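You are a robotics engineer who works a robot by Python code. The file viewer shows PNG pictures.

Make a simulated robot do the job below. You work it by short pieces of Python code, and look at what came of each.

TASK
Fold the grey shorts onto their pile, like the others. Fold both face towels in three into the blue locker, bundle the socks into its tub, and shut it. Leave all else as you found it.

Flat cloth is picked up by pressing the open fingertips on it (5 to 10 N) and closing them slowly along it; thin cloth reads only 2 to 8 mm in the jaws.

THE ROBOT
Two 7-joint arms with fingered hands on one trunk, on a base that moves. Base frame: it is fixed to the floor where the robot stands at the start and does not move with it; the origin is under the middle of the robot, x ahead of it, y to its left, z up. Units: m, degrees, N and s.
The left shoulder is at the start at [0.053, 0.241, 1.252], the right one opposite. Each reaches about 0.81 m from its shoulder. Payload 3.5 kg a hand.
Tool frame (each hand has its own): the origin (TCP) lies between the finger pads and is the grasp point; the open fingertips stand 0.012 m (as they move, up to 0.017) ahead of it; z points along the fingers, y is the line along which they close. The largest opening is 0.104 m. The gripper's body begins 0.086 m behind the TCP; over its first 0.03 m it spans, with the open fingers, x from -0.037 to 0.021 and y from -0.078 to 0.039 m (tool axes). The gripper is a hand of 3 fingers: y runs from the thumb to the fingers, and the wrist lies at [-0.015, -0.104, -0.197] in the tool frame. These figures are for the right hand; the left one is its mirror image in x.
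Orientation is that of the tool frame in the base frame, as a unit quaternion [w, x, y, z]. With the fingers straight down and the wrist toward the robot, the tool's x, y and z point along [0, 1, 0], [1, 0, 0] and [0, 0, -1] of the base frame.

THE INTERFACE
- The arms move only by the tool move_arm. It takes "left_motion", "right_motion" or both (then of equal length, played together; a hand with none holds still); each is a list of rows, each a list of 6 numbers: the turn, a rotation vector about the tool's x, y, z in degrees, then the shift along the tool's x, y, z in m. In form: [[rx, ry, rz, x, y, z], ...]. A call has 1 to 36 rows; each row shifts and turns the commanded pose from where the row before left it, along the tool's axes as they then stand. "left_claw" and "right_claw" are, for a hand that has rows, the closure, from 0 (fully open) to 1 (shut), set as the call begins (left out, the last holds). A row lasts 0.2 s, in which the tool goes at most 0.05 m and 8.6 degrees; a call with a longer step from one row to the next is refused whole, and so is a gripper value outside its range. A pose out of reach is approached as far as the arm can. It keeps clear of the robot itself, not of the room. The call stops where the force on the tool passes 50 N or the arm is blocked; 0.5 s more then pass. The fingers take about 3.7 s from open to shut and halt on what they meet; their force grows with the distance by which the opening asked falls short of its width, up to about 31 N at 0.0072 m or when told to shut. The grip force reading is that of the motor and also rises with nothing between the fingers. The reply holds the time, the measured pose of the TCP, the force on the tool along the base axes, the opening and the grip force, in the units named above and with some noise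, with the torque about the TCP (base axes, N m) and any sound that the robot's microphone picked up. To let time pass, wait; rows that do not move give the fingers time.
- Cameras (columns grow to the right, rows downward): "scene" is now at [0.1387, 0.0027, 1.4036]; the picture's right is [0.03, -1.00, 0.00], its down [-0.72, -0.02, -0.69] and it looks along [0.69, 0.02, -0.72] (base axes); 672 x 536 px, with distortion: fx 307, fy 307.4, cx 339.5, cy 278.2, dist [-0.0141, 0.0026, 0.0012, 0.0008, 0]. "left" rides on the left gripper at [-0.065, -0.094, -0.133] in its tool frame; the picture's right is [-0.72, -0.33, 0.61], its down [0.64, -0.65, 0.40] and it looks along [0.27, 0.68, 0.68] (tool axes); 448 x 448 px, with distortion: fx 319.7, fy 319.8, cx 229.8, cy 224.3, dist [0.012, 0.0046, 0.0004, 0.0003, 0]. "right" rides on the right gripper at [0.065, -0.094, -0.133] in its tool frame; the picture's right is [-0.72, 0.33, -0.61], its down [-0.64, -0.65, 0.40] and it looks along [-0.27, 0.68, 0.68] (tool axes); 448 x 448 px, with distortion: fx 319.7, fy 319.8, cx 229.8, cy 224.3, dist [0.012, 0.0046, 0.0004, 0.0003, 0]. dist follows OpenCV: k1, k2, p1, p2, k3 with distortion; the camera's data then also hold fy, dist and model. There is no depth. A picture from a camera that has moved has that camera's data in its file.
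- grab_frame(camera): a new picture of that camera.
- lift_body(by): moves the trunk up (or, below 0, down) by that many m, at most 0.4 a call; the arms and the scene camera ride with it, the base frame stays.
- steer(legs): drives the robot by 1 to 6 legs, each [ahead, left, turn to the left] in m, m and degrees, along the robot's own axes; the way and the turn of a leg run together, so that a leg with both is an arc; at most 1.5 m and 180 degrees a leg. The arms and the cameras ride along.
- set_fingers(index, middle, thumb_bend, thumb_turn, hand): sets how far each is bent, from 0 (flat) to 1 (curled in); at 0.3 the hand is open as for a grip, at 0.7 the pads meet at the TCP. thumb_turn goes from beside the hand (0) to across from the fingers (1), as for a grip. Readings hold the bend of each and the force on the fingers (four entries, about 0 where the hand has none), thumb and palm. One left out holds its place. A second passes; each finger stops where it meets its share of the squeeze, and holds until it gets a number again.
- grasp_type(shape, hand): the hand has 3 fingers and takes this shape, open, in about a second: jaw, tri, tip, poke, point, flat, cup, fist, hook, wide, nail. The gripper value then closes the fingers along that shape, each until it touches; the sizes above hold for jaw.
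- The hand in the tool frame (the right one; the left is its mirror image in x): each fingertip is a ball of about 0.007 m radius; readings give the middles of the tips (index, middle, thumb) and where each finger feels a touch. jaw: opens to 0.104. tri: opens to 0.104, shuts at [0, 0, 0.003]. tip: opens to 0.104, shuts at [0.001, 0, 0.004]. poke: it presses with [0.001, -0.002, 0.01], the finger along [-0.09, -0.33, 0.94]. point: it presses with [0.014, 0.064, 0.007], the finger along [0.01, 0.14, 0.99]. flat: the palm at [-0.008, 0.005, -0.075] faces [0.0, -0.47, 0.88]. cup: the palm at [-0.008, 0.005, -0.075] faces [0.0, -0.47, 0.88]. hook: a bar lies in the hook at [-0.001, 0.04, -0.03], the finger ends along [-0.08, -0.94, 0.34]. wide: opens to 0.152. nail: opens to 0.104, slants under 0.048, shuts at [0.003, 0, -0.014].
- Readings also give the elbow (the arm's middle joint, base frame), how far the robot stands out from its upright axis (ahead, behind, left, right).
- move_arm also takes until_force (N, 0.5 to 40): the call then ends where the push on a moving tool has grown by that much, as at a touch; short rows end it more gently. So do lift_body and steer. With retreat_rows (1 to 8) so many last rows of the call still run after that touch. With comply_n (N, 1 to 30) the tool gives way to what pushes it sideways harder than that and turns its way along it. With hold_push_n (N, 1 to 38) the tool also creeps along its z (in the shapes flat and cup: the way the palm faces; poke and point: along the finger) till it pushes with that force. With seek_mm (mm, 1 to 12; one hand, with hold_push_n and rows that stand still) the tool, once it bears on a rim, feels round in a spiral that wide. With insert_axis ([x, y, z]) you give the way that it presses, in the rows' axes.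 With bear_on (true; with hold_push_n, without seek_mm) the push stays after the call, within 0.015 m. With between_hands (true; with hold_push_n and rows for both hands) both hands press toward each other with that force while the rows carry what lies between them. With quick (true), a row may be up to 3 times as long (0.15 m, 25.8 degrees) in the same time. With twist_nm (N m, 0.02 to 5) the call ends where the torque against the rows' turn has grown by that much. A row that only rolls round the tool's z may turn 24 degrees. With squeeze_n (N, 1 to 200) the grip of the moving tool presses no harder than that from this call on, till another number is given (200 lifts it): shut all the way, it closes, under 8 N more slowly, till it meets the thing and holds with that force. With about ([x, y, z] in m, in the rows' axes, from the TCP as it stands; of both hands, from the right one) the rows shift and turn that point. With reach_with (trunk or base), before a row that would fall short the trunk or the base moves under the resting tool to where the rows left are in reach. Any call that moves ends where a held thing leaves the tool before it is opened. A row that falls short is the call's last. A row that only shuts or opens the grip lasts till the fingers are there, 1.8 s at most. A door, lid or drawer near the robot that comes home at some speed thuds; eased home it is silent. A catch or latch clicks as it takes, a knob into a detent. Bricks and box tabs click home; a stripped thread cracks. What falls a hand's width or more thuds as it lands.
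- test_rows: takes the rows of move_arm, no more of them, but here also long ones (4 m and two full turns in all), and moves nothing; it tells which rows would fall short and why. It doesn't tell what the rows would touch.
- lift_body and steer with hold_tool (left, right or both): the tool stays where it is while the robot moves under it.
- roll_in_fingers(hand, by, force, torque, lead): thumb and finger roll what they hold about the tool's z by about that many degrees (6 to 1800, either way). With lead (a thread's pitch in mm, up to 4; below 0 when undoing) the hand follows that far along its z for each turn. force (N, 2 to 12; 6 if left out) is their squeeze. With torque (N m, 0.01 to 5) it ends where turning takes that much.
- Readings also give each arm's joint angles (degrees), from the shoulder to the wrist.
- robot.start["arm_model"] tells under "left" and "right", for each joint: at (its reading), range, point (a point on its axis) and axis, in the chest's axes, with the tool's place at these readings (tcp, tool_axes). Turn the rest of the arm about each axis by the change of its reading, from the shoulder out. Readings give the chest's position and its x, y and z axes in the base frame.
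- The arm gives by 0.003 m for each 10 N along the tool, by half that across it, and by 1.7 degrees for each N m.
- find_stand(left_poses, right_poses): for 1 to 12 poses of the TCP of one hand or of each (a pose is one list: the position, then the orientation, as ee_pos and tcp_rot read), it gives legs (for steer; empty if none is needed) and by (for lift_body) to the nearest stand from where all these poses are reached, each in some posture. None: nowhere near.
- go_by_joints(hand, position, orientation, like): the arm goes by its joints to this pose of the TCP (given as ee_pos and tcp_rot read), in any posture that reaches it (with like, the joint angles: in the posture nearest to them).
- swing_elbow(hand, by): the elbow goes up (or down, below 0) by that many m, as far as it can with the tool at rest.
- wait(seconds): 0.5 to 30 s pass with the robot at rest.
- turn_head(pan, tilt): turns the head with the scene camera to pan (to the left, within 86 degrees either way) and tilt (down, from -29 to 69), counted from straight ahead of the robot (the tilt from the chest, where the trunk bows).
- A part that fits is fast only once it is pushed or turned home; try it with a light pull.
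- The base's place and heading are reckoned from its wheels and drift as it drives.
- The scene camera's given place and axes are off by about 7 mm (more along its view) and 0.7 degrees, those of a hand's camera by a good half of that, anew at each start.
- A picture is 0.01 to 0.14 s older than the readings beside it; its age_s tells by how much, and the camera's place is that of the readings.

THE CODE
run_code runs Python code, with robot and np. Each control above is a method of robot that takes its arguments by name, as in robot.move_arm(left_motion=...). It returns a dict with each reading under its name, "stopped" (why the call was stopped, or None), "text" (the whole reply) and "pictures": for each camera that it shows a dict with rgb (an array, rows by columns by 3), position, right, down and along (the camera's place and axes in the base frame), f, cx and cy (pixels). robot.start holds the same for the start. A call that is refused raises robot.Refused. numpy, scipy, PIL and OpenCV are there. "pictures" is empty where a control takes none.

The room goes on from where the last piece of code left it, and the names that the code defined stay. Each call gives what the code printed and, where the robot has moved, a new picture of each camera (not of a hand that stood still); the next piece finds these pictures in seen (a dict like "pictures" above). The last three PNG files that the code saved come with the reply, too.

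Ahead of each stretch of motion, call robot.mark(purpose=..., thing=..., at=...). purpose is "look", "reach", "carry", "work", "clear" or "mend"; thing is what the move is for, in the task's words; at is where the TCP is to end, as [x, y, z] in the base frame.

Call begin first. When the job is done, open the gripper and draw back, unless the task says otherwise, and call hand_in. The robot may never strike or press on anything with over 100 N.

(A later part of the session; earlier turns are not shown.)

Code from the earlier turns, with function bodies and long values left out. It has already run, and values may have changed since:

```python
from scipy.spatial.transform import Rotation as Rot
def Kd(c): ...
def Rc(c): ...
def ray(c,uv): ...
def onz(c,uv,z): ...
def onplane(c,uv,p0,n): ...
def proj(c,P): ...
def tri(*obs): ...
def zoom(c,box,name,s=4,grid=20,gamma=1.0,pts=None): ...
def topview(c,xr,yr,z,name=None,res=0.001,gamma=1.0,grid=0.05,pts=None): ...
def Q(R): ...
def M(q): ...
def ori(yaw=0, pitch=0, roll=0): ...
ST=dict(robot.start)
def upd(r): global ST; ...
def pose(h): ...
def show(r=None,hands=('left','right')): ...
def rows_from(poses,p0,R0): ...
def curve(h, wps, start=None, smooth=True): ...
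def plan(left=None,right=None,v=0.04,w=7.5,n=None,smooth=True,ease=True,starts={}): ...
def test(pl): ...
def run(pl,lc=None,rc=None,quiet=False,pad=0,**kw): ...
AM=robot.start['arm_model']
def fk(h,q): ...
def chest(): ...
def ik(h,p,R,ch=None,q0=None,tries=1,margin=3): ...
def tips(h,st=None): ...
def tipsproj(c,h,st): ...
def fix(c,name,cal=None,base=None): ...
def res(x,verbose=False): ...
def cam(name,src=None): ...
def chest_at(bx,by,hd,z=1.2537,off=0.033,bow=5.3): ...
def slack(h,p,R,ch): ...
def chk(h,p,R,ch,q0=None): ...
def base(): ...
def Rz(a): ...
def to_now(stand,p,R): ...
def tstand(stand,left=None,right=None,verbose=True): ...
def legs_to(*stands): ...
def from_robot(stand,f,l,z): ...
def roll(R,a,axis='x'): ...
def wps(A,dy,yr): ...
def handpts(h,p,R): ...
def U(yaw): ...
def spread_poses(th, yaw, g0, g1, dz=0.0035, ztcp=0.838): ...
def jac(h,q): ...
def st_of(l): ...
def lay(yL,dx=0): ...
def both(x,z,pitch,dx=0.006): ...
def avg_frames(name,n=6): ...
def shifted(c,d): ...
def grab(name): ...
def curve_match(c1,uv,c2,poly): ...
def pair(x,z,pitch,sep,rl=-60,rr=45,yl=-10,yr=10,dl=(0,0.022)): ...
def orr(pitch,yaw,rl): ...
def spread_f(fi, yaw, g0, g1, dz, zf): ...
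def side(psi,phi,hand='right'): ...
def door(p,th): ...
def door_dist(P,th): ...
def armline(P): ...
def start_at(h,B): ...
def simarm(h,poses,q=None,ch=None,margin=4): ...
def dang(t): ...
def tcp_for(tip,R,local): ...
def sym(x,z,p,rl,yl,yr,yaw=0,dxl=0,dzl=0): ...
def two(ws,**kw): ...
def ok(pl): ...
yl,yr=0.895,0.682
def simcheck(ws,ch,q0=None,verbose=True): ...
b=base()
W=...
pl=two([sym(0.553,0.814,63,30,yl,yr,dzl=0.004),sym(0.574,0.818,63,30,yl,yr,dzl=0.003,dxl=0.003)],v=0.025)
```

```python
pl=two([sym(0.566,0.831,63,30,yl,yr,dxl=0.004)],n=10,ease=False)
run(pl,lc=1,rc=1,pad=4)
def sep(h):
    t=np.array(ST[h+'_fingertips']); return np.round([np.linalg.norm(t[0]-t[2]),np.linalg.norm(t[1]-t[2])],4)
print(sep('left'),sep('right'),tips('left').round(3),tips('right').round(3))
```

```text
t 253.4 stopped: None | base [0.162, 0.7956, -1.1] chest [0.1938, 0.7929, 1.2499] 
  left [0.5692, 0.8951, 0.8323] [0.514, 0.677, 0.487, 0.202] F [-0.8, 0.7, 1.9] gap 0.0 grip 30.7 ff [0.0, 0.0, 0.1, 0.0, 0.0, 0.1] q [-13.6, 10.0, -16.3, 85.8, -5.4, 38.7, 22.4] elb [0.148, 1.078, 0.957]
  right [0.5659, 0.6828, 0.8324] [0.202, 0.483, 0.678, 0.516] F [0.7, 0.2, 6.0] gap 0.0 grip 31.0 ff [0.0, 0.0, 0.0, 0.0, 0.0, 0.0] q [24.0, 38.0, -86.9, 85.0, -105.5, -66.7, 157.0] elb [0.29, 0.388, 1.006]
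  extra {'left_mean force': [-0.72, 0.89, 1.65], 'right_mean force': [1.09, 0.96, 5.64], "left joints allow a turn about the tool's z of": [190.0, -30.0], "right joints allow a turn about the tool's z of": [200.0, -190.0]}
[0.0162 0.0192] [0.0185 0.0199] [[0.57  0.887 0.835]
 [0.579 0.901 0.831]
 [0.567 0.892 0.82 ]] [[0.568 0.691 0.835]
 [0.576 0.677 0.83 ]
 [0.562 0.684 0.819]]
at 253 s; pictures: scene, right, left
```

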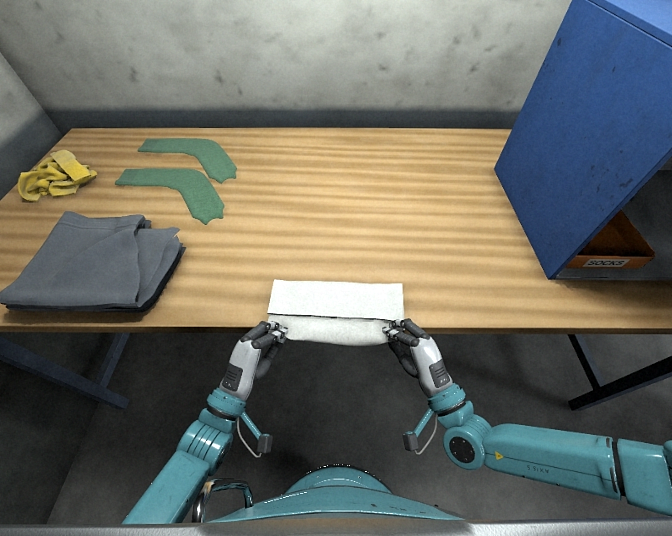

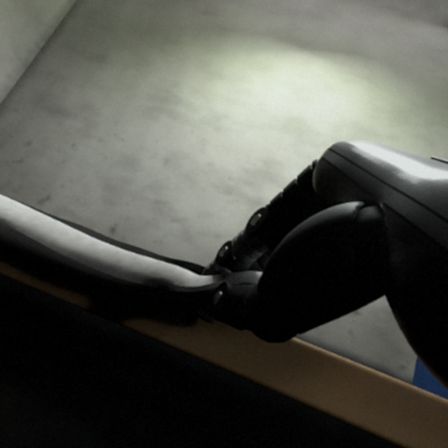

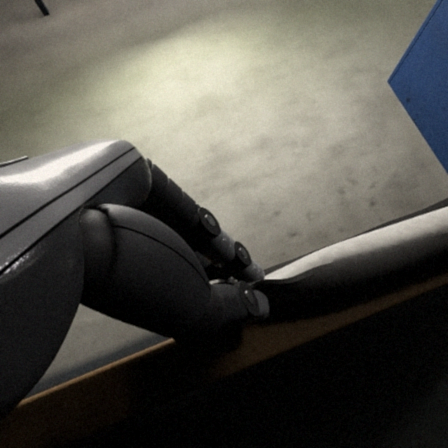

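```python
robot.mark(purpose='mend',thing='white face towel',at=[0.585,0.79,1.12])
pl=two([sym(0.575,0.88,54,30,yl,yr),sym(0.61,0.98,22,30,yl,yr),sym(0.605,1.06,-5,33,yl,yr),sym(0.585,1.12,-20,35,yl,yr)],v=0.035,w=7)
if ok(pl):
    run(pl,pad=2); print(sep('left'),sep('right'))
```

```text
14 rows: every row is in reach
t 256.8 stopped: None | base [0.162, 0.7956, -1.1] chest [0.1944, 0.7928, 1.2498] 
  left [0.5867, 0.8952, 1.119] [0.091, 0.627, 0.701, -0.327] F [1.1, 0.4, -3.0] gap 0.0 grip 31.1 ff [0.0, 0.0, 0.0, 0.1, 0.1, 0.1] q [51.0, 25.3, -18.8, 123.2, 63.3, -111.6, 74.7] elb [0.437, 1.15, 1.074]
  right [0.5858, 0.6832, 1.1188] [-0.326, 0.702, 0.626, 0.091] F [-0.4, 1.4, 1.6] gap 0.0 grip 31.1 ff [0.0, 0.1, 0.0, 0.1, 0.0, 0.0] q [88.3, 53.7, -71.0, 121.6, 85.2, -69.7, 84.5] elb [0.406, 0.322, 1.232]
  extra {'left_mean force': [0.93, 0.13, -3.12], 'right_mean force': [-0.54, 1.54, 1.45], "left joints allow a turn about the tool's z of": [220.0, -140.0], "right joints allow a turn about the tool's z of": [140.0, -210.0]}
[0.0158 0.0188] [0.0157 0.0174]
at 257 s; pictures: scene, right, left
```

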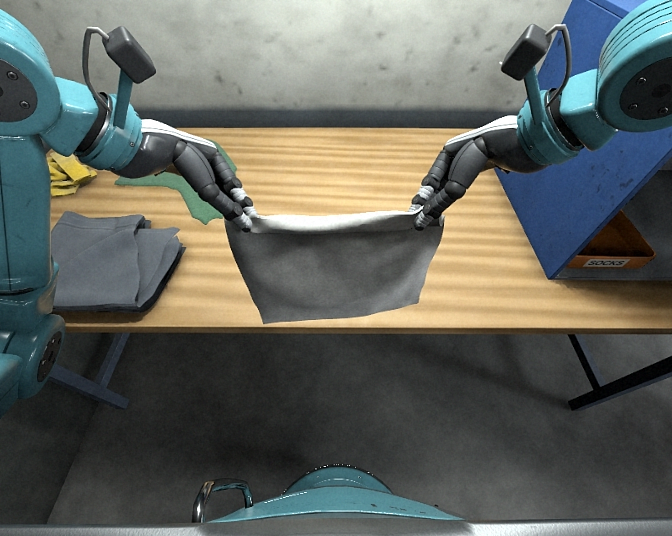

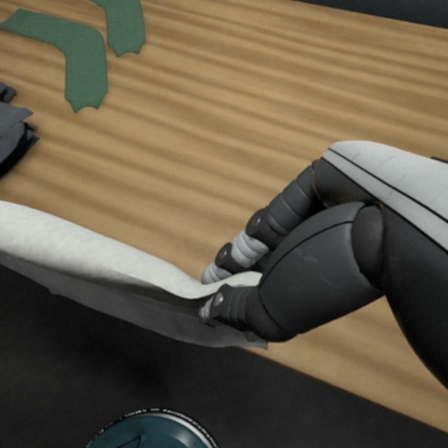

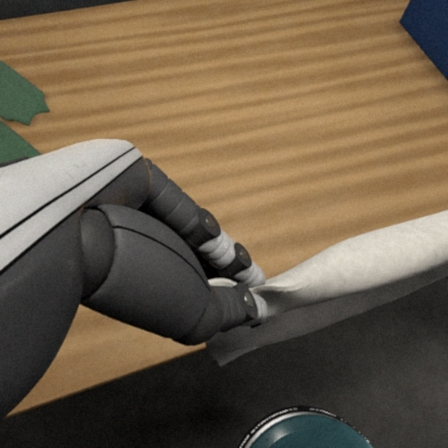

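```python
c=avg_frames('scene',4);cl=avg_frames('left',4);cr=avg_frames('right',4)
zoom(c,(210,190,460,340),'a.png',s=5)
zoom(cl,(170,250,448,400),'b.png',s=4,gamma=0.6)
zoom(cr,(0,220,300,380),'c.png',s=4,gamma=0.6)
```

```text
at 259 s; pictures: a.png, b.png, c.png
```

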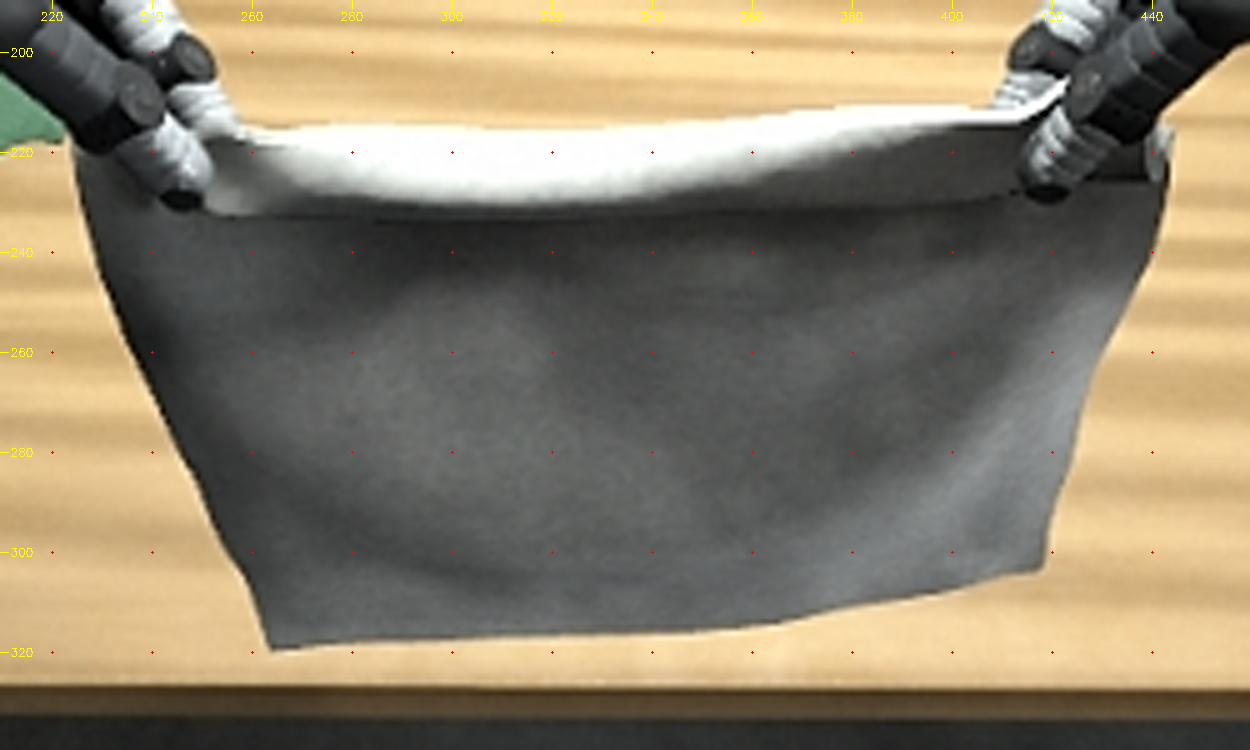

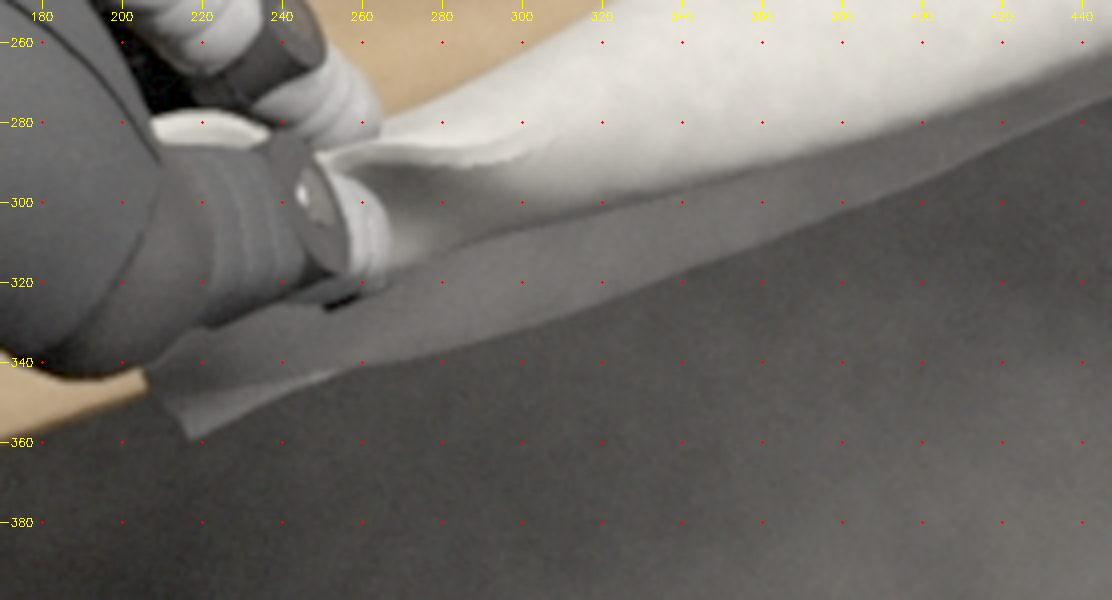

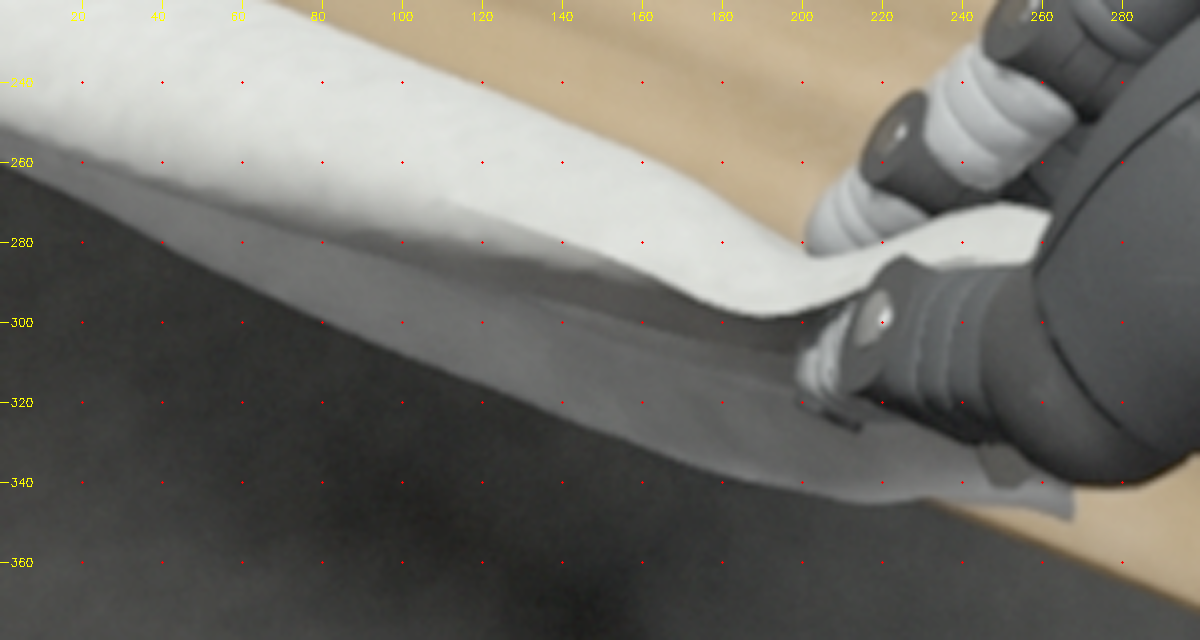

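```python
print(tri((c,(263.7,319.3)),(cl,(217,359.5))))
print(tri((c,(418,303.3)),(cr,(267.5,349.5))))
poly=[(263.7,319.3),(300,317),(350,315.5),(380,310.5),(418,303.3)]
for uv in [(180,339),(100,308),(20,270)]: print(curve_match(cr,uv,c,poly))
for uv in [(300,332),(400,295)]: print(curve_match(cl,uv,c,poly))
print(onz(c,[(240,327),(440,327.7)],0.8206))
```

```text
(array([0.565 , 0.9167, 0.8912]), [[-0.3, 0.1], [0.3, -0.4]])
(array([0.5806, 0.6391, 0.9101]), [[-0.2, -0.1], [0.3, 0.3]])
(array([0.558 , 0.7335, 0.9197]), array([367., 313.]), [[-0.1, -0.1], [0.0, 0.0]])
(array([0.5588, 0.8396, 0.9081]), array([305., 317.]), [[-0.2, -0.3], [0.2, 0.1]])
(array([0.5535, 0.9155, 0.9413]), array([264., 319.]), [[6.5, 14.0], [-6.4, -8.2]])
(array([0.5596, 0.8194, 0.9069]), array([317., 316.]), [[0.3, -0.4], [-0.3, 0.2]])
(array([0.5571, 0.7031, 0.9306]), array([385., 310.]), [[0.2, -0.3], [-0.2, 0.2]])
[[0.5872 0.9807 0.8206]
 [0.5756 0.576  0.8206]]
at 259 s; pictures: none, as the robot has not moved
```

```python
robot.mark(purpose='mend',thing='white face towel',at=[0.75,0.79,0.88])
pl=two([sym(0.558,1.06,-22,35,yl,yr),sym(0.562,0.992,-20,35,yl,yr,dzl=0.008),sym(0.64,0.98,-22,35,yl,yr,dxl=0.008,dzl=0.008),sym(0.705,0.935,-26,37,yl,yr,dxl=0.014,dzl=0.004),sym(0.745,0.88,-30,40,yl,yr,dxl=0.018)],v=0.025,w=7)
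if ok(pl):
    run(pl,pad=2); print(sep('left'),sep('right'))
```

```text
17 rows: every row is in reach
t 262.8 stopped: None | base [0.162, 0.7956, -1.1] chest [0.1942, 0.7929, 1.2502] 
  left [0.7624, 0.8949, 0.88] [0.064, 0.579, 0.704, -0.406] F [0.6, 0.0, -2.6] gap 0.0 grip 31.2 ff [0.1, 0.0, 0.1, 0.1, 0.0, 0.1] q [57.2, 12.8, -32.3, 44.5, 61.2, -70.1, 30.3] elb [0.468, 1.081, 1.083]
  right [0.745, 0.6818, 0.88] [-0.406, 0.703, 0.58, 0.061] F [-0.6, 2.3, 2.2] gap 0.0 grip 30.3 ff [0.0, 0.0, 0.0, 0.1, 0.1, 0.0] q [68.5, 22.8, -74.0, 49.4, 95.6, -54.9, 35.5] elb [0.469, 0.456, 1.125]
  extra {'left_mean force': [1.0, -0.04, -2.71], 'right_mean force': [-0.32, 2.23, 2.01], "left joints allow a turn about the tool's z of": [30.0, -30.0], "right joints allow a turn about the tool's z of": [40.0, -40.0]}
[0.016  0.0187] [0.0157 0.0174]
at 263 s; pictures: scene, right, left
```

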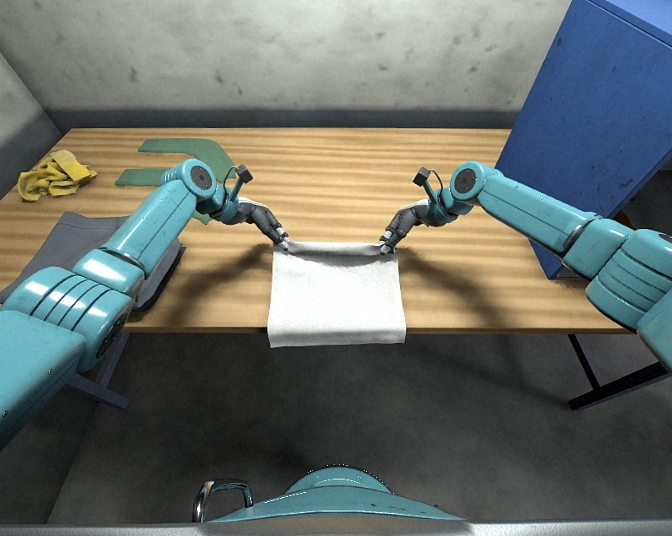

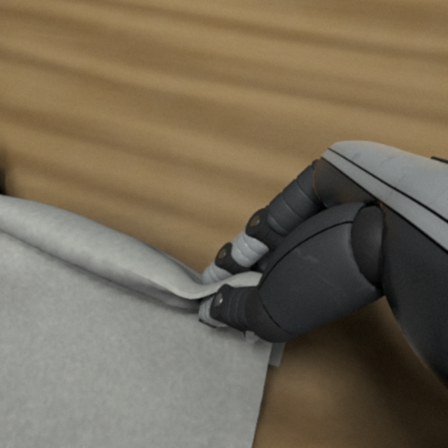

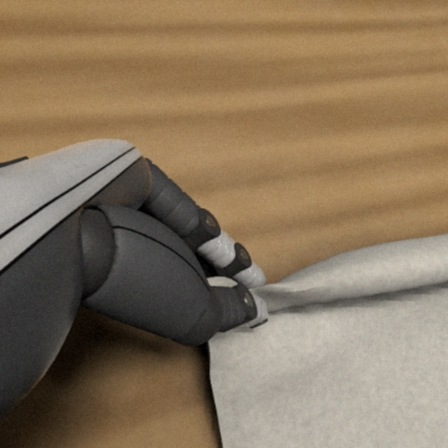

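```python
pl=two([sym(0.767,0.864,-27,40,yl,yr,dxl=0.027)],v=0.015)
if ok(pl):
    run(pl,pad=1)
c=avg_frames('scene',4); zoom(c,(240,220,430,360),'a.png',s=6,gamma=1.5)
```

```text
4 rows: left hand would fall short: row 4 (row 4: the arm is stretched; short by 0.005 m and 0.0 degrees; the last pose is in reach with the trunk moved by -0.1 m; with reach_with the robot looks for a place from which the rows are in reach)
at 264 s; pictures: scene, a.png
```

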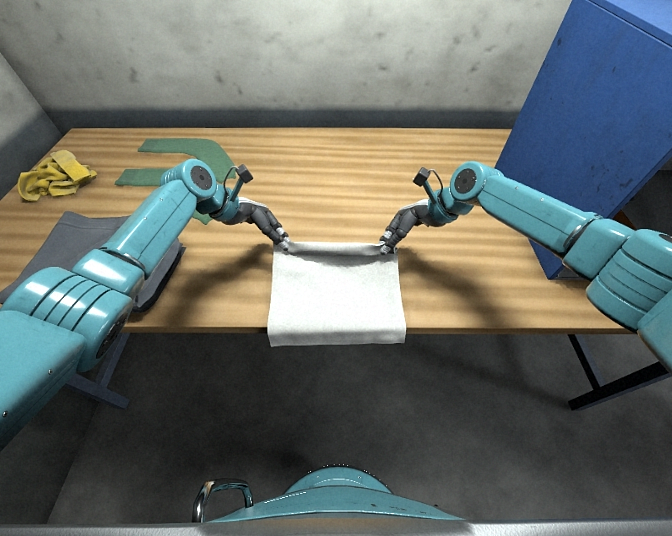

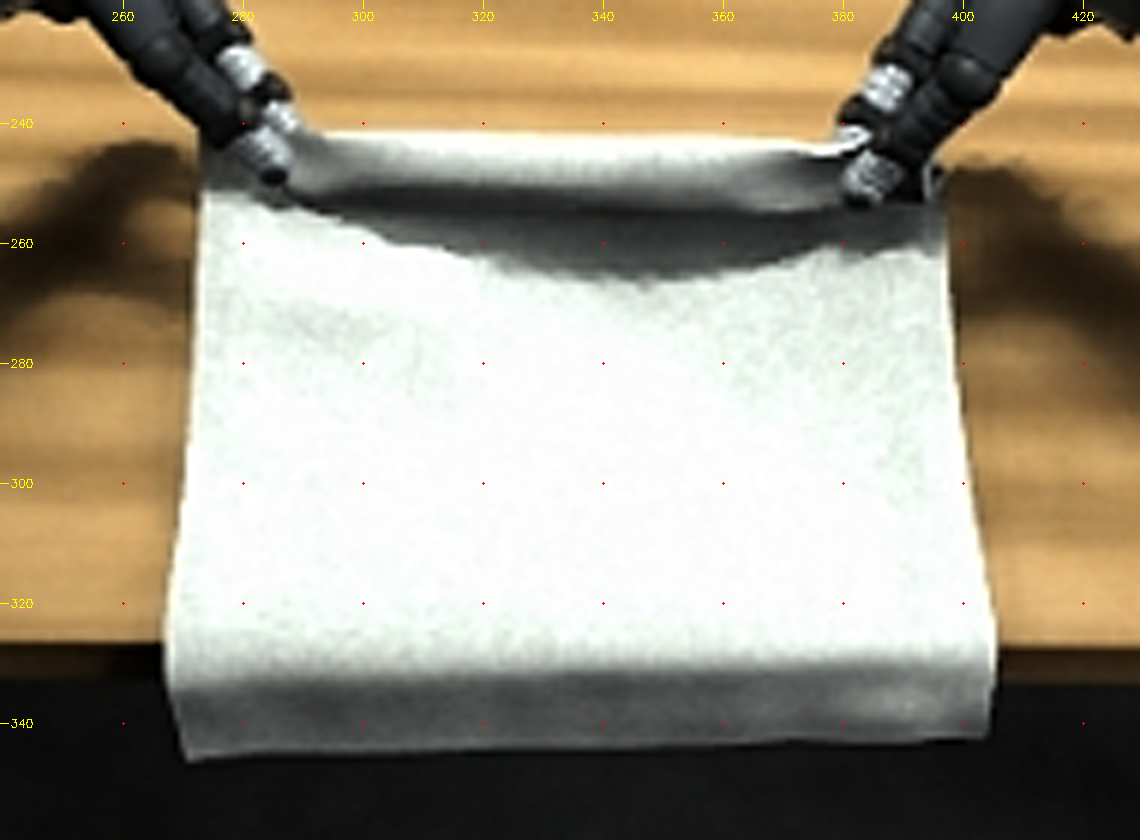

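```python
for x in(0.57,0.575,0.58): print(onplane(c,(270.5,346),[x+0.004,0,0],[1,0,0]).round(3),onplane(c,(404,342),[x-0.005,0,0],[1,0,0]).round(3))
print(onz(c,[(267,327),(405.5,327)],0.823).round(3)); print(c['position'])
```

```text
[0.574 0.93  0.754] [0.565 0.643 0.779]
[0.579 0.932 0.743] [0.57  0.641 0.768]
[0.584 0.935 0.731] [0.575 0.638 0.756]
[[0.585 0.925 0.823]
 [0.578 0.646 0.823]]
[0.2984 0.7879 1.3821]
at 264 s; pictures: none, as the robot has not moved
```

```python
pl=two([sym(0.768,0.874,-18,40,yl,yr,dxl=0.027)],v=0.015)
if ok(pl):
    run(pl,pad=1)
c=avg_frames('scene',4); zoom(c,(240,220,430,360),'a.png',s=6,gamma=1.5)
```

```text
4 rows: every row is in reach
t 265.4 stopped: None | base [0.162, 0.7956, -1.1] chest [0.1944, 0.7927, 1.2499] 
  left [0.7948, 0.8946, 0.8743] [0.133, 0.617, 0.695, -0.344] F [0.5, -0.3, -2.8] gap 0.0 grip 30.8 ff [0.0, 0.1, 0.1, 0.1, 0.0, 0.0] q [56.2, 12.0, -31.0, 43.1, 60.1, -59.1, 22.8] elb [0.466, 1.077, 1.079]
  right [0.7674, 0.6819, 0.8743] [-0.342, 0.696, 0.617, 0.136] F [-0.6, 1.8, 2.0] gap 0.0 grip 30.8 ff [0.0, 0.1, 0.0, 0.0, 0.0, 0.0] q [66.6, 25.3, -75.4, 54.6, 92.0, -42.0, 34.0] elb [0.461, 0.4441, 1.117]
  extra {"left joints allow a turn about the tool's z of": [20.0, -40.0], "right joints allow a turn about the tool's z of": [50.0, -30.0]}
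at 266 s; pictures: scene, right, left, a.png
```

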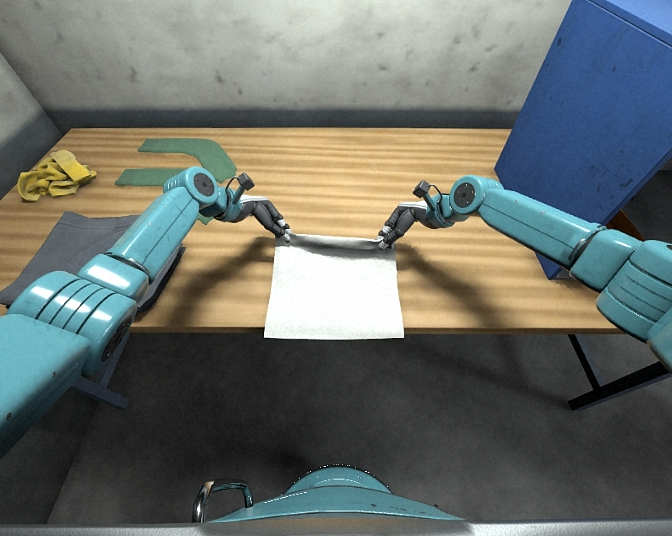

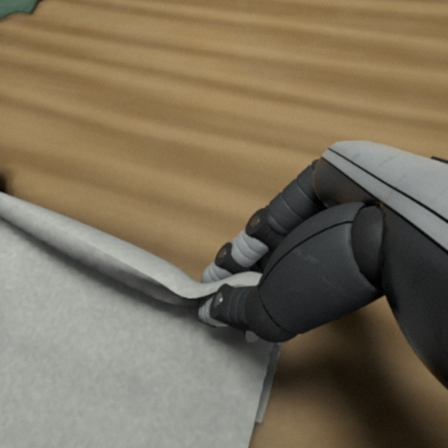

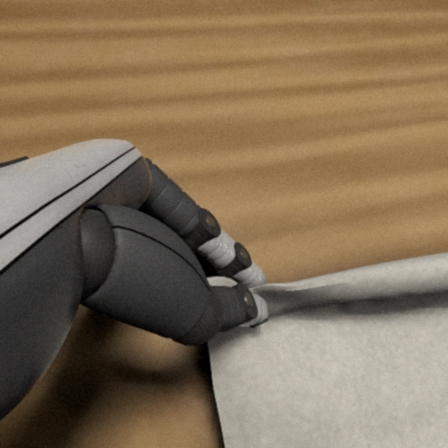

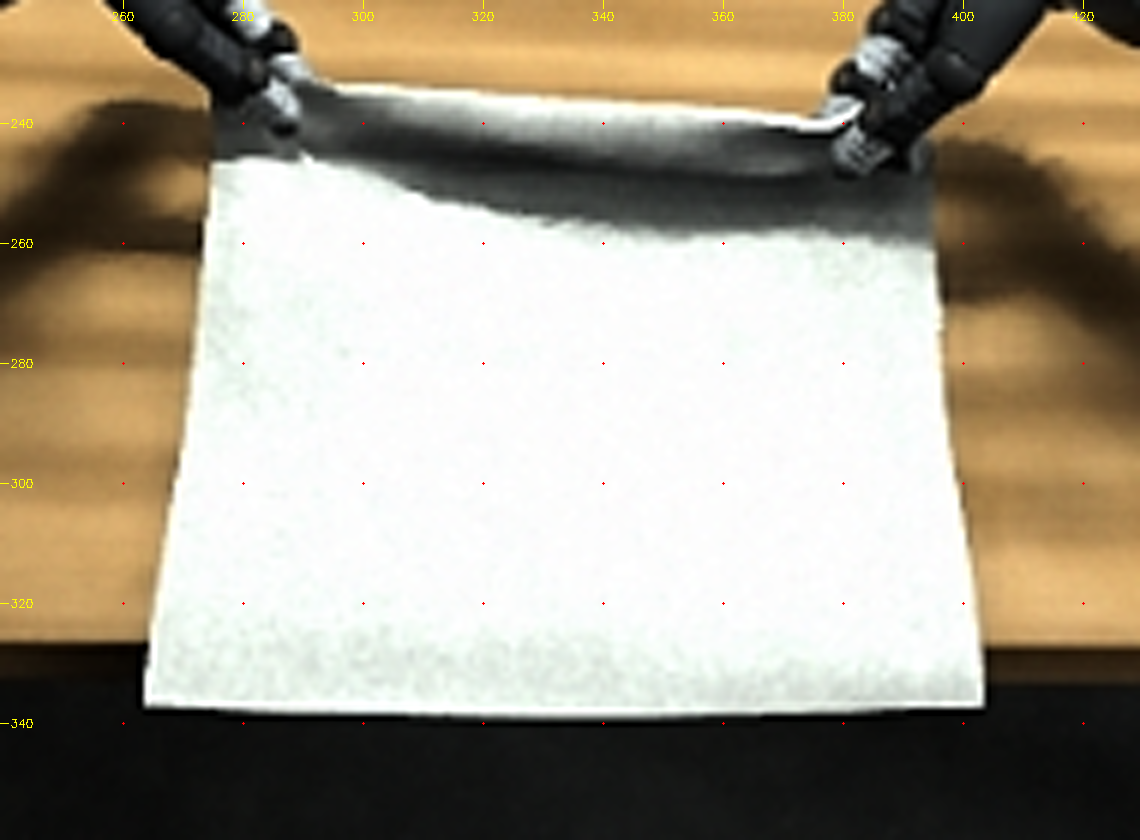

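```python
print(onz(c,[(263.5,337.5),(403.5,337.7)],0.821).round(4), onz(c,[(240,326.7),(440,327.7)],0.8206).round(4))
robot.mark(purpose='clear',thing='white face towel',at=[0.74,0.79,0.94])
run({'left':([[0]*6]*4,None),'right':([[0]*6]*4,None)},lc=0.5,rc=0.5,quiet=True)
robot.mark(purpose='reach',thing='white face towel',at=[0.535,0.79,0.822])
yl,yr=0.908,0.673
pl=two([sym(0.765,0.925,-10,40,yl+0.02,yr-0.02,dxl=0.02),sym(0.63,0.93,30,33,yl+0.02,yr-0.02),sym(0.53,0.87,56,30,yl+0.01,yr-0.01),sym(0.53,0.822,63,30,yl+0.005,yr-0.005,dxl=0.008)],v=0.04,w=8)
if ok(pl): run(pl)
```

```text
[[0.5629 0.9301 0.821 ]
 [0.5555 0.6531 0.821 ]] [[0.5879 0.9807 0.8206]
 [0.5756 0.5758 0.8206]]
13 rows: every row is in reach
t 270.5 stopped: None | base [0.162, 0.7956, -1.1] chest [0.1944, 0.7927, 1.2497] 
  left [0.5388, 0.9131, 0.8211] [0.514, 0.678, 0.486, 0.203] F [-0.8, 1.1, -0.9] gap 0.0518 grip 0.0 ff [0.0, 0.0, 0.0, 0.0, 0.0, 0.0] q [-17.6, 12.8, -16.4, 85.8, -2.7, 43.3, 20.7] elb [0.129, 1.093, 0.965]
  right [0.5311, 0.6665, 0.8212] [0.203, 0.485, 0.679, 0.512] F [1.4, 0.9, 3.2] gap 0.0515 grip 0.1 ff [0.0, 0.1, 0.0, 0.0, 0.0, 0.1] q [-19.5, -2.1, 1.5, 86.0, -37.0, 49.3, 44.6] elb [0.109, 0.564, 0.962]
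  extra {"left joints allow a turn about the tool's z of": [190.0, -40.0], "right joints allow a turn about the tool's z of": [0.0, -190.0]}
at 270 s; pictures: scene, right, left
```

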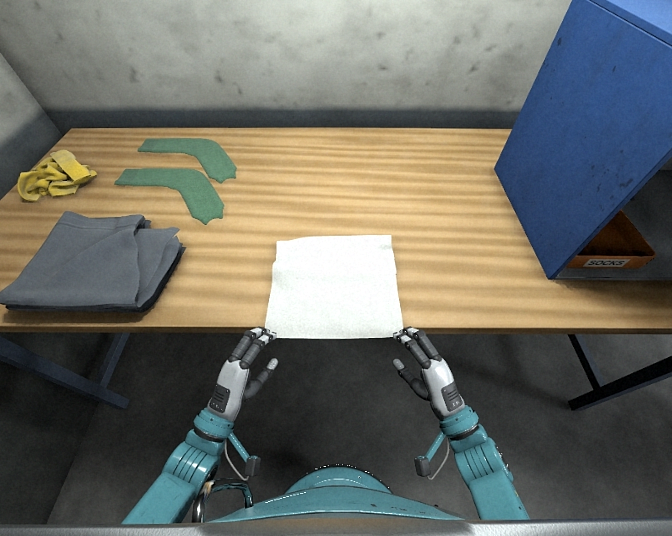

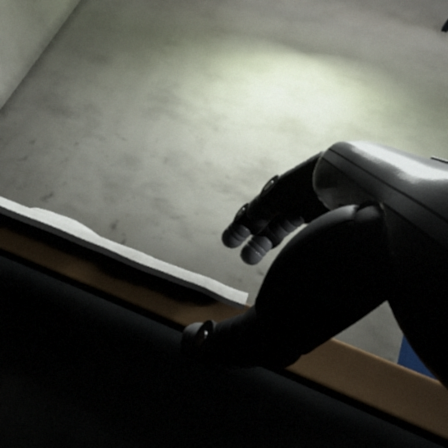

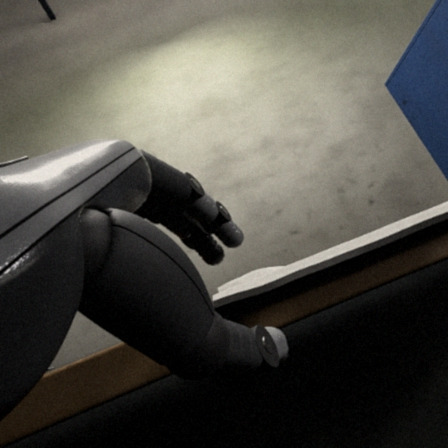

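```python
c=avg_frames('scene',6);cl=avg_frames('left',4);cr=avg_frames('right',4)
topview(c,(0.5,0.9),(0.58,1.0),0.826,'a.png',res=0.0005,gamma=1.5,grid=0.02)
zoom(cl,(170,200,448,400),'b.png',s=4,gamma=0.6)
zoom(cr,(0,180,300,380),'c.png',s=4,gamma=0.6)
```

```text
at 270 s; pictures: a.png, b.png, c.png
```

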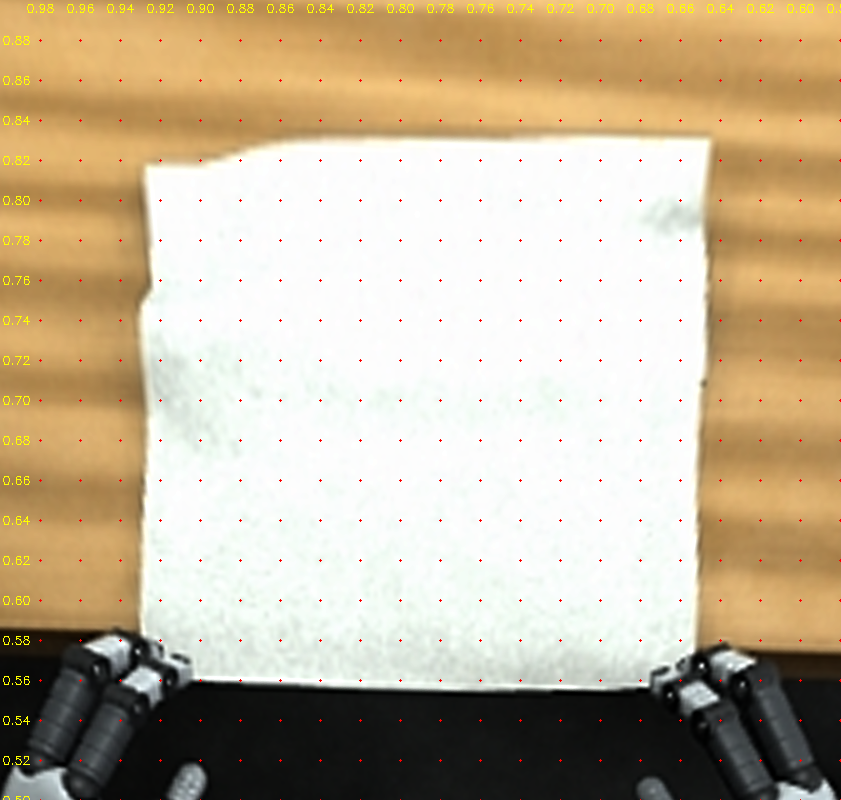

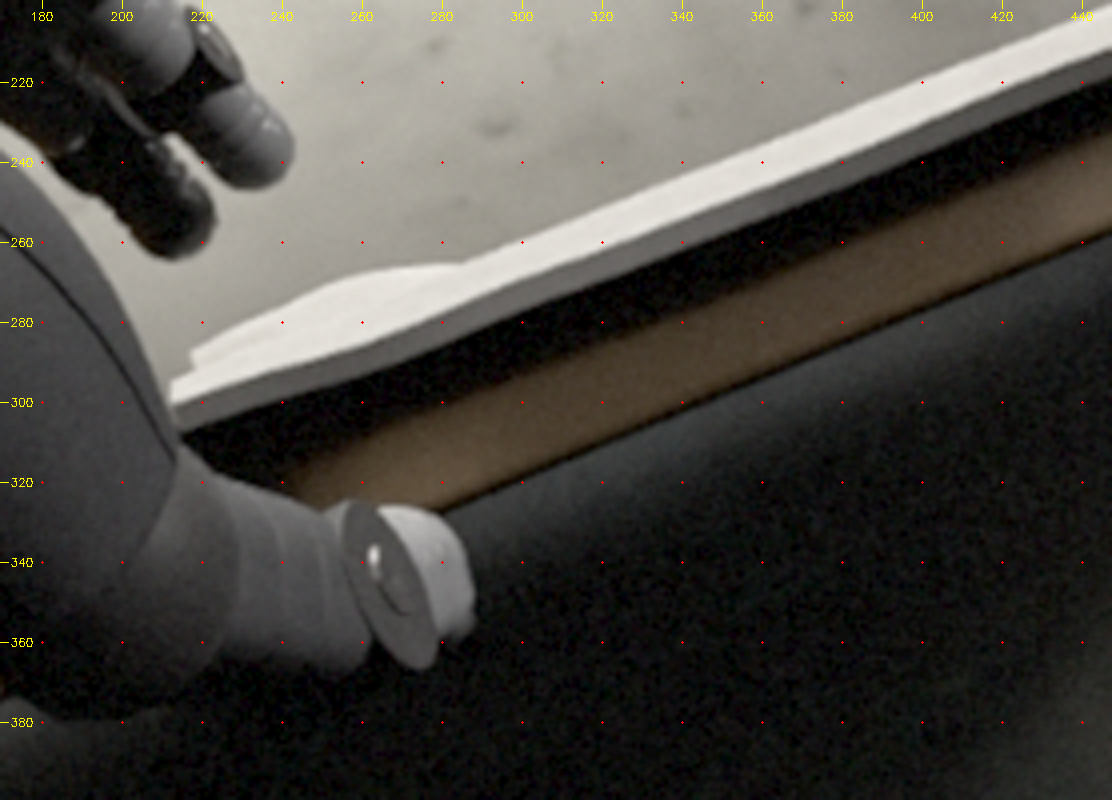

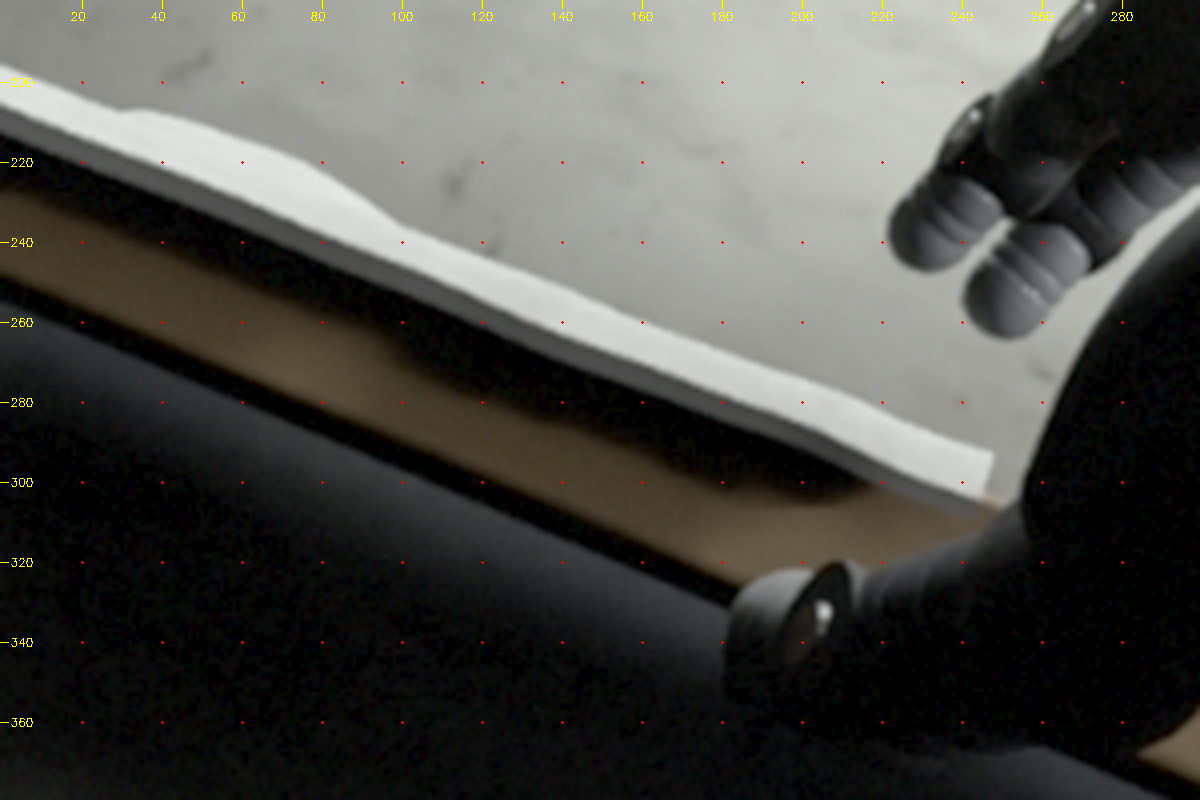

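```python
yl,yr=0.909,0.674
def clamp(xr,xl,yl,yr,z=0.83,nclose=9,rl=30,p=63):
    pl=two([sym(xr+0.008,z-0.008,p,rl,yl,yr,dxl=xl-xr)],v=0.025)
    if not ok(pl): return
    r=run(pl,quiet=True)
    pl=two([sym(xr,z,p,rl,yl,yr,dxl=xl-xr)],n=nclose,ease=False)
    run(pl,lc=1,rc=1,pad=3)
    print(sep('left'),sep('right'),tips('left').round(3),tips('right').round(3))
robot.mark(purpose='reach',thing='white face towel',at=[0.572,0.79,0.83])
clamp(0.569,0.576,yl,yr)
```

```text
3 rows: every row is in reach
t 274.3 stopped: None | base [0.162, 0.7956, -1.1] chest [0.1941, 0.7928, 1.2498] 
  left [0.576, 0.9095, 0.8307] [0.514, 0.677, 0.485, 0.204] F [0.6, 0.2, 1.7] gap 0.0 grip 31.1 ff [0.1, 0.0, 0.0, 0.1, 0.0, 0.0] q [-12.3, 12.5, -16.9, 84.7, -2.6, 39.4, 22.1] elb [0.156, 1.091, 0.957]
  right [0.569, 0.6749, 0.8313] [0.199, 0.484, 0.678, 0.516] F [1.8, 0.8, 6.6] gap 0.0 grip 30.5 ff [0.0, 0.1, 0.0, 0.0, 0.0, 0.0] q [-13.8, 3.1, -6.2, 84.7, -27.1, 42.2, 39.6] elb [0.137, 0.54, 0.954]
  extra {'left_mean force': [-0.01, 0.8, -0.11], 'right_mean force': [2.03, 0.52, 5.35], "left joints allow a turn about the tool's z of": [200.0, -40.0], "right joints allow a turn about the tool's z of": [20.0, -200.0]}
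[0.0154 0.0198] [0.0123 0.0173] [[0.579 0.902 0.834]
 [0.588 0.918 0.83 ]
 [0.575 0.907 0.82 ]] [[0.569 0.682 0.832]
 [0.578 0.668 0.83 ]
 [0.567 0.677 0.821]]
at 274 s; pictures: scene, right, left
```

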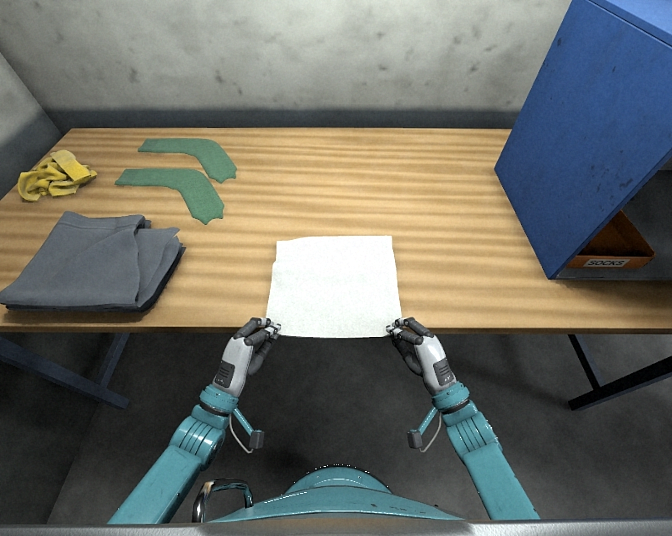

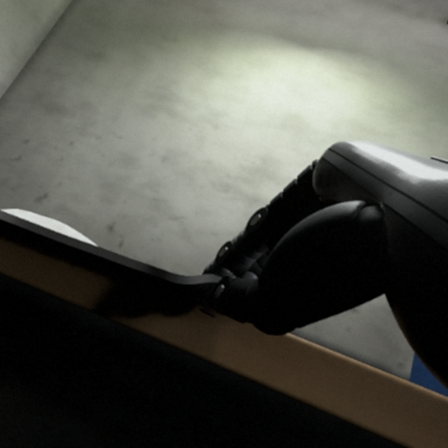

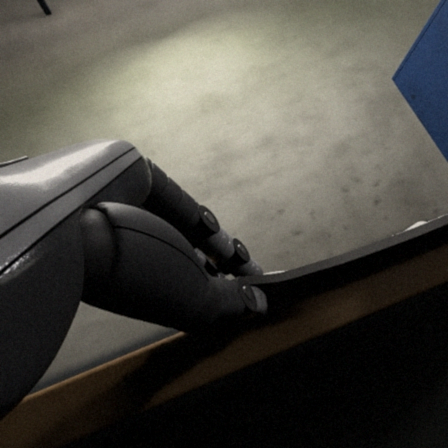

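```python
robot.mark(purpose='work',thing='white face towel',at=[0.555,0.79,1.23])
yl,yr=0.910,0.673
pl=two([sym(0.578,0.88,54,30,yl,yr),sym(0.612,0.98,22,30,yl,yr),sym(0.607,1.06,-5,33,yl,yr),sym(0.585,1.16,-17,38,yl,yr),sym(0.553,1.232,-20,40,yl,yr)],v=0.035,w=7)
if ok(pl):
    run(pl,pad=3); print(sep('left'),sep('right'))
```

```text
17 rows: every row is in reach
t 278.7 stopped: None | base [0.162, 0.7956, -1.1] chest [0.1943, 0.7928, 1.2496] 
  left [0.5544, 0.9102, 1.2312] [0.122, 0.611, 0.697, -0.354] F [1.0, -0.1, -3.5] gap 0.0 grip 31.1 ff [0.0, 0.0, 0.0, 0.1, 0.0, 0.0] q [75.0, 43.2, -28.6, 123.8, 90.1, -100.6, 92.2] elb [0.446, 1.225, 1.191]
  right [0.5551, 0.6745, 1.2303] [-0.353, 0.7, 0.609, 0.119] F [-0.5, 2.3, 1.5] gap 0.0 grip 31.2 ff [0.1, 0.0, 0.0, 0.0, 0.0, 0.0] q [78.0, 43.0, -33.4, 121.8, 90.5, -97.8, 91.1] elb [0.435, 0.354, 1.201]
  extra {'left_mean force': [0.95, -0.2, -3.26], 'right_mean force': [-0.72, 2.06, 1.5], "left joints allow a turn about the tool's z of": [220.0, -130.0], "right joints allow a turn about the tool's z of": [130.0, -200.0]}
[0.0124 0.0164] [0.0137 0.0159]
at 279 s; pictures: scene, right, left
```

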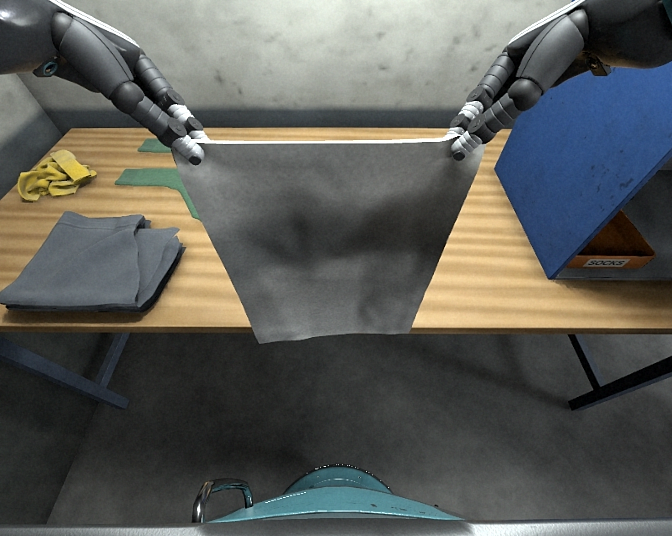

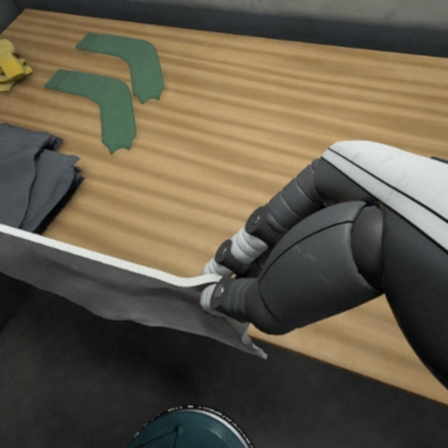

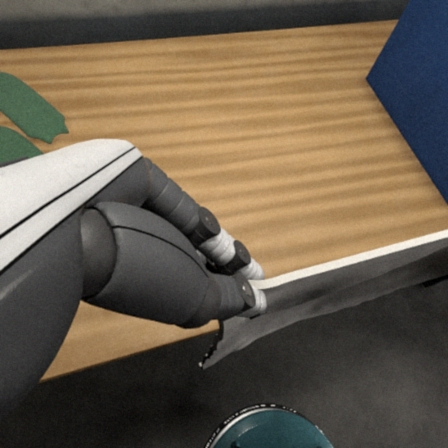

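```python
c=grab('scene');cl=grab('left');cr=grab('right')
zoom(c,(230,300,430,360),'a.png',s=6)
zoom(cl,(170,300,300,390),'b.png',s=6,gamma=0.6)
zoom(cr,(170,290,300,380),'c.png',s=6,gamma=0.6)
print(tri((c,(259,343.5)),(cl,(204,369))),tri((c,(410,333)),(cr,(265,358))))
```

```text
(array([0.5307, 0.9246, 0.866 ]), [[0.5, -0.3], [-0.4, 0.6]]) (array([0.5495, 0.6498, 0.8565]), [[-0.9, -0.6], [0.8, 1.1]])
at 283 s; pictures: a.png, b.png, c.png
```

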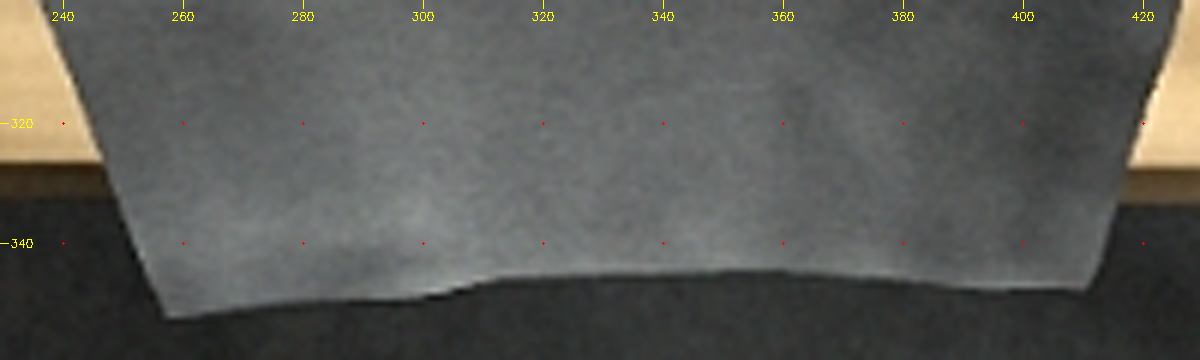

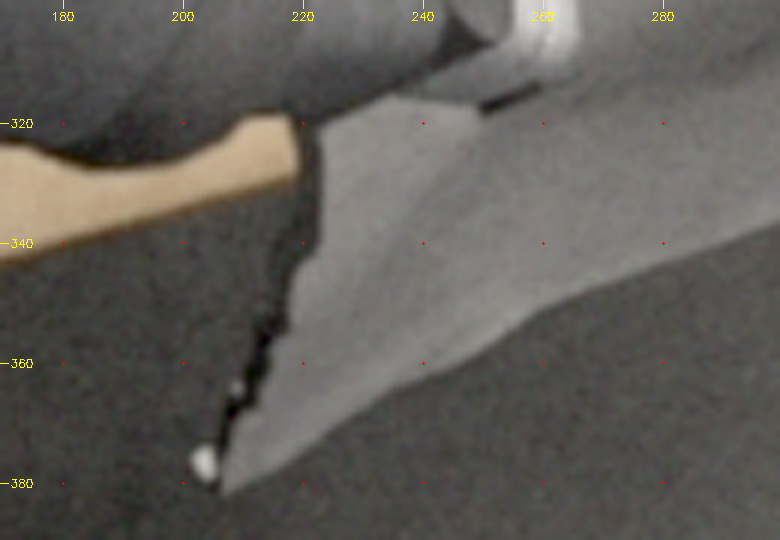

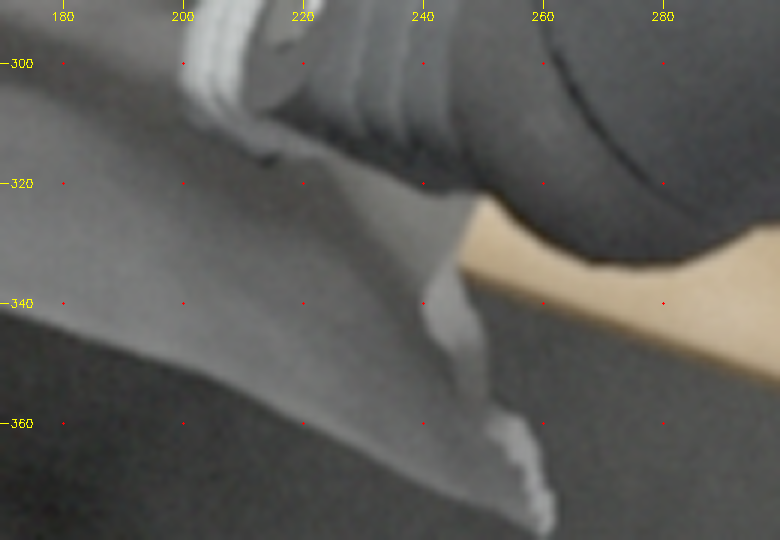

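```python
robot.mark(purpose='work',thing='white face towel',at=[0.84,0.79,0.98])
pl=two([sym(0.556,1.18,-20,40,yl,yr),sym(0.575,1.138,-20,40,yl,yr),sym(0.66,1.122,-20,38,yl,yr,dxl=0.003),sym(0.76,1.07,-15,36,yl,yr,dxl=0.005),sym(0.835,0.985,-5,33,yl,yr,dxl=0.007)],v=0.025,w=7)
if ok(pl):
    run(pl,pad=1)
c=avg_frames('scene',4); zoom(c,(240,150,430,360),'a.png',s=5,gamma=1.5)
```

```text
18 rows: every row is in reach
t 286.8 stopped: None | base [0.162, 0.7956, -1.1] chest [0.1944, 0.7928, 1.2496] 
  left [0.8408, 0.9078, 0.9844] [0.171, 0.669, 0.685, -0.232] F [0.5, 0.6, -1.8] gap 0.0 grip 30.4 ff [0.0, 0.0, 0.0, 0.0, 0.1, 0.0] q [66.2, 19.2, -43.2, 54.8, 61.1, -57.8, 30.4] elb [0.484, 1.109, 1.124]
  right [0.8354, 0.6731, 0.985] [-0.229, 0.686, 0.67, 0.171] F [-0.4, 0.9, 1.6] gap 0.0 grip 30.6 ff [0.0, 0.0, 0.1, 0.0, 0.0, 0.0] q [67.9, 18.1, -46.7, 53.5, 63.4, -56.6, 30.0] elb [0.478, 0.473, 1.13]
  extra {"left joints allow a turn about the tool's z of": [30.0, -50.0], "right joints allow a turn about the tool's z of": [50.0, -30.0]}
at 287 s; pictures: scene, right, left, a.png
```

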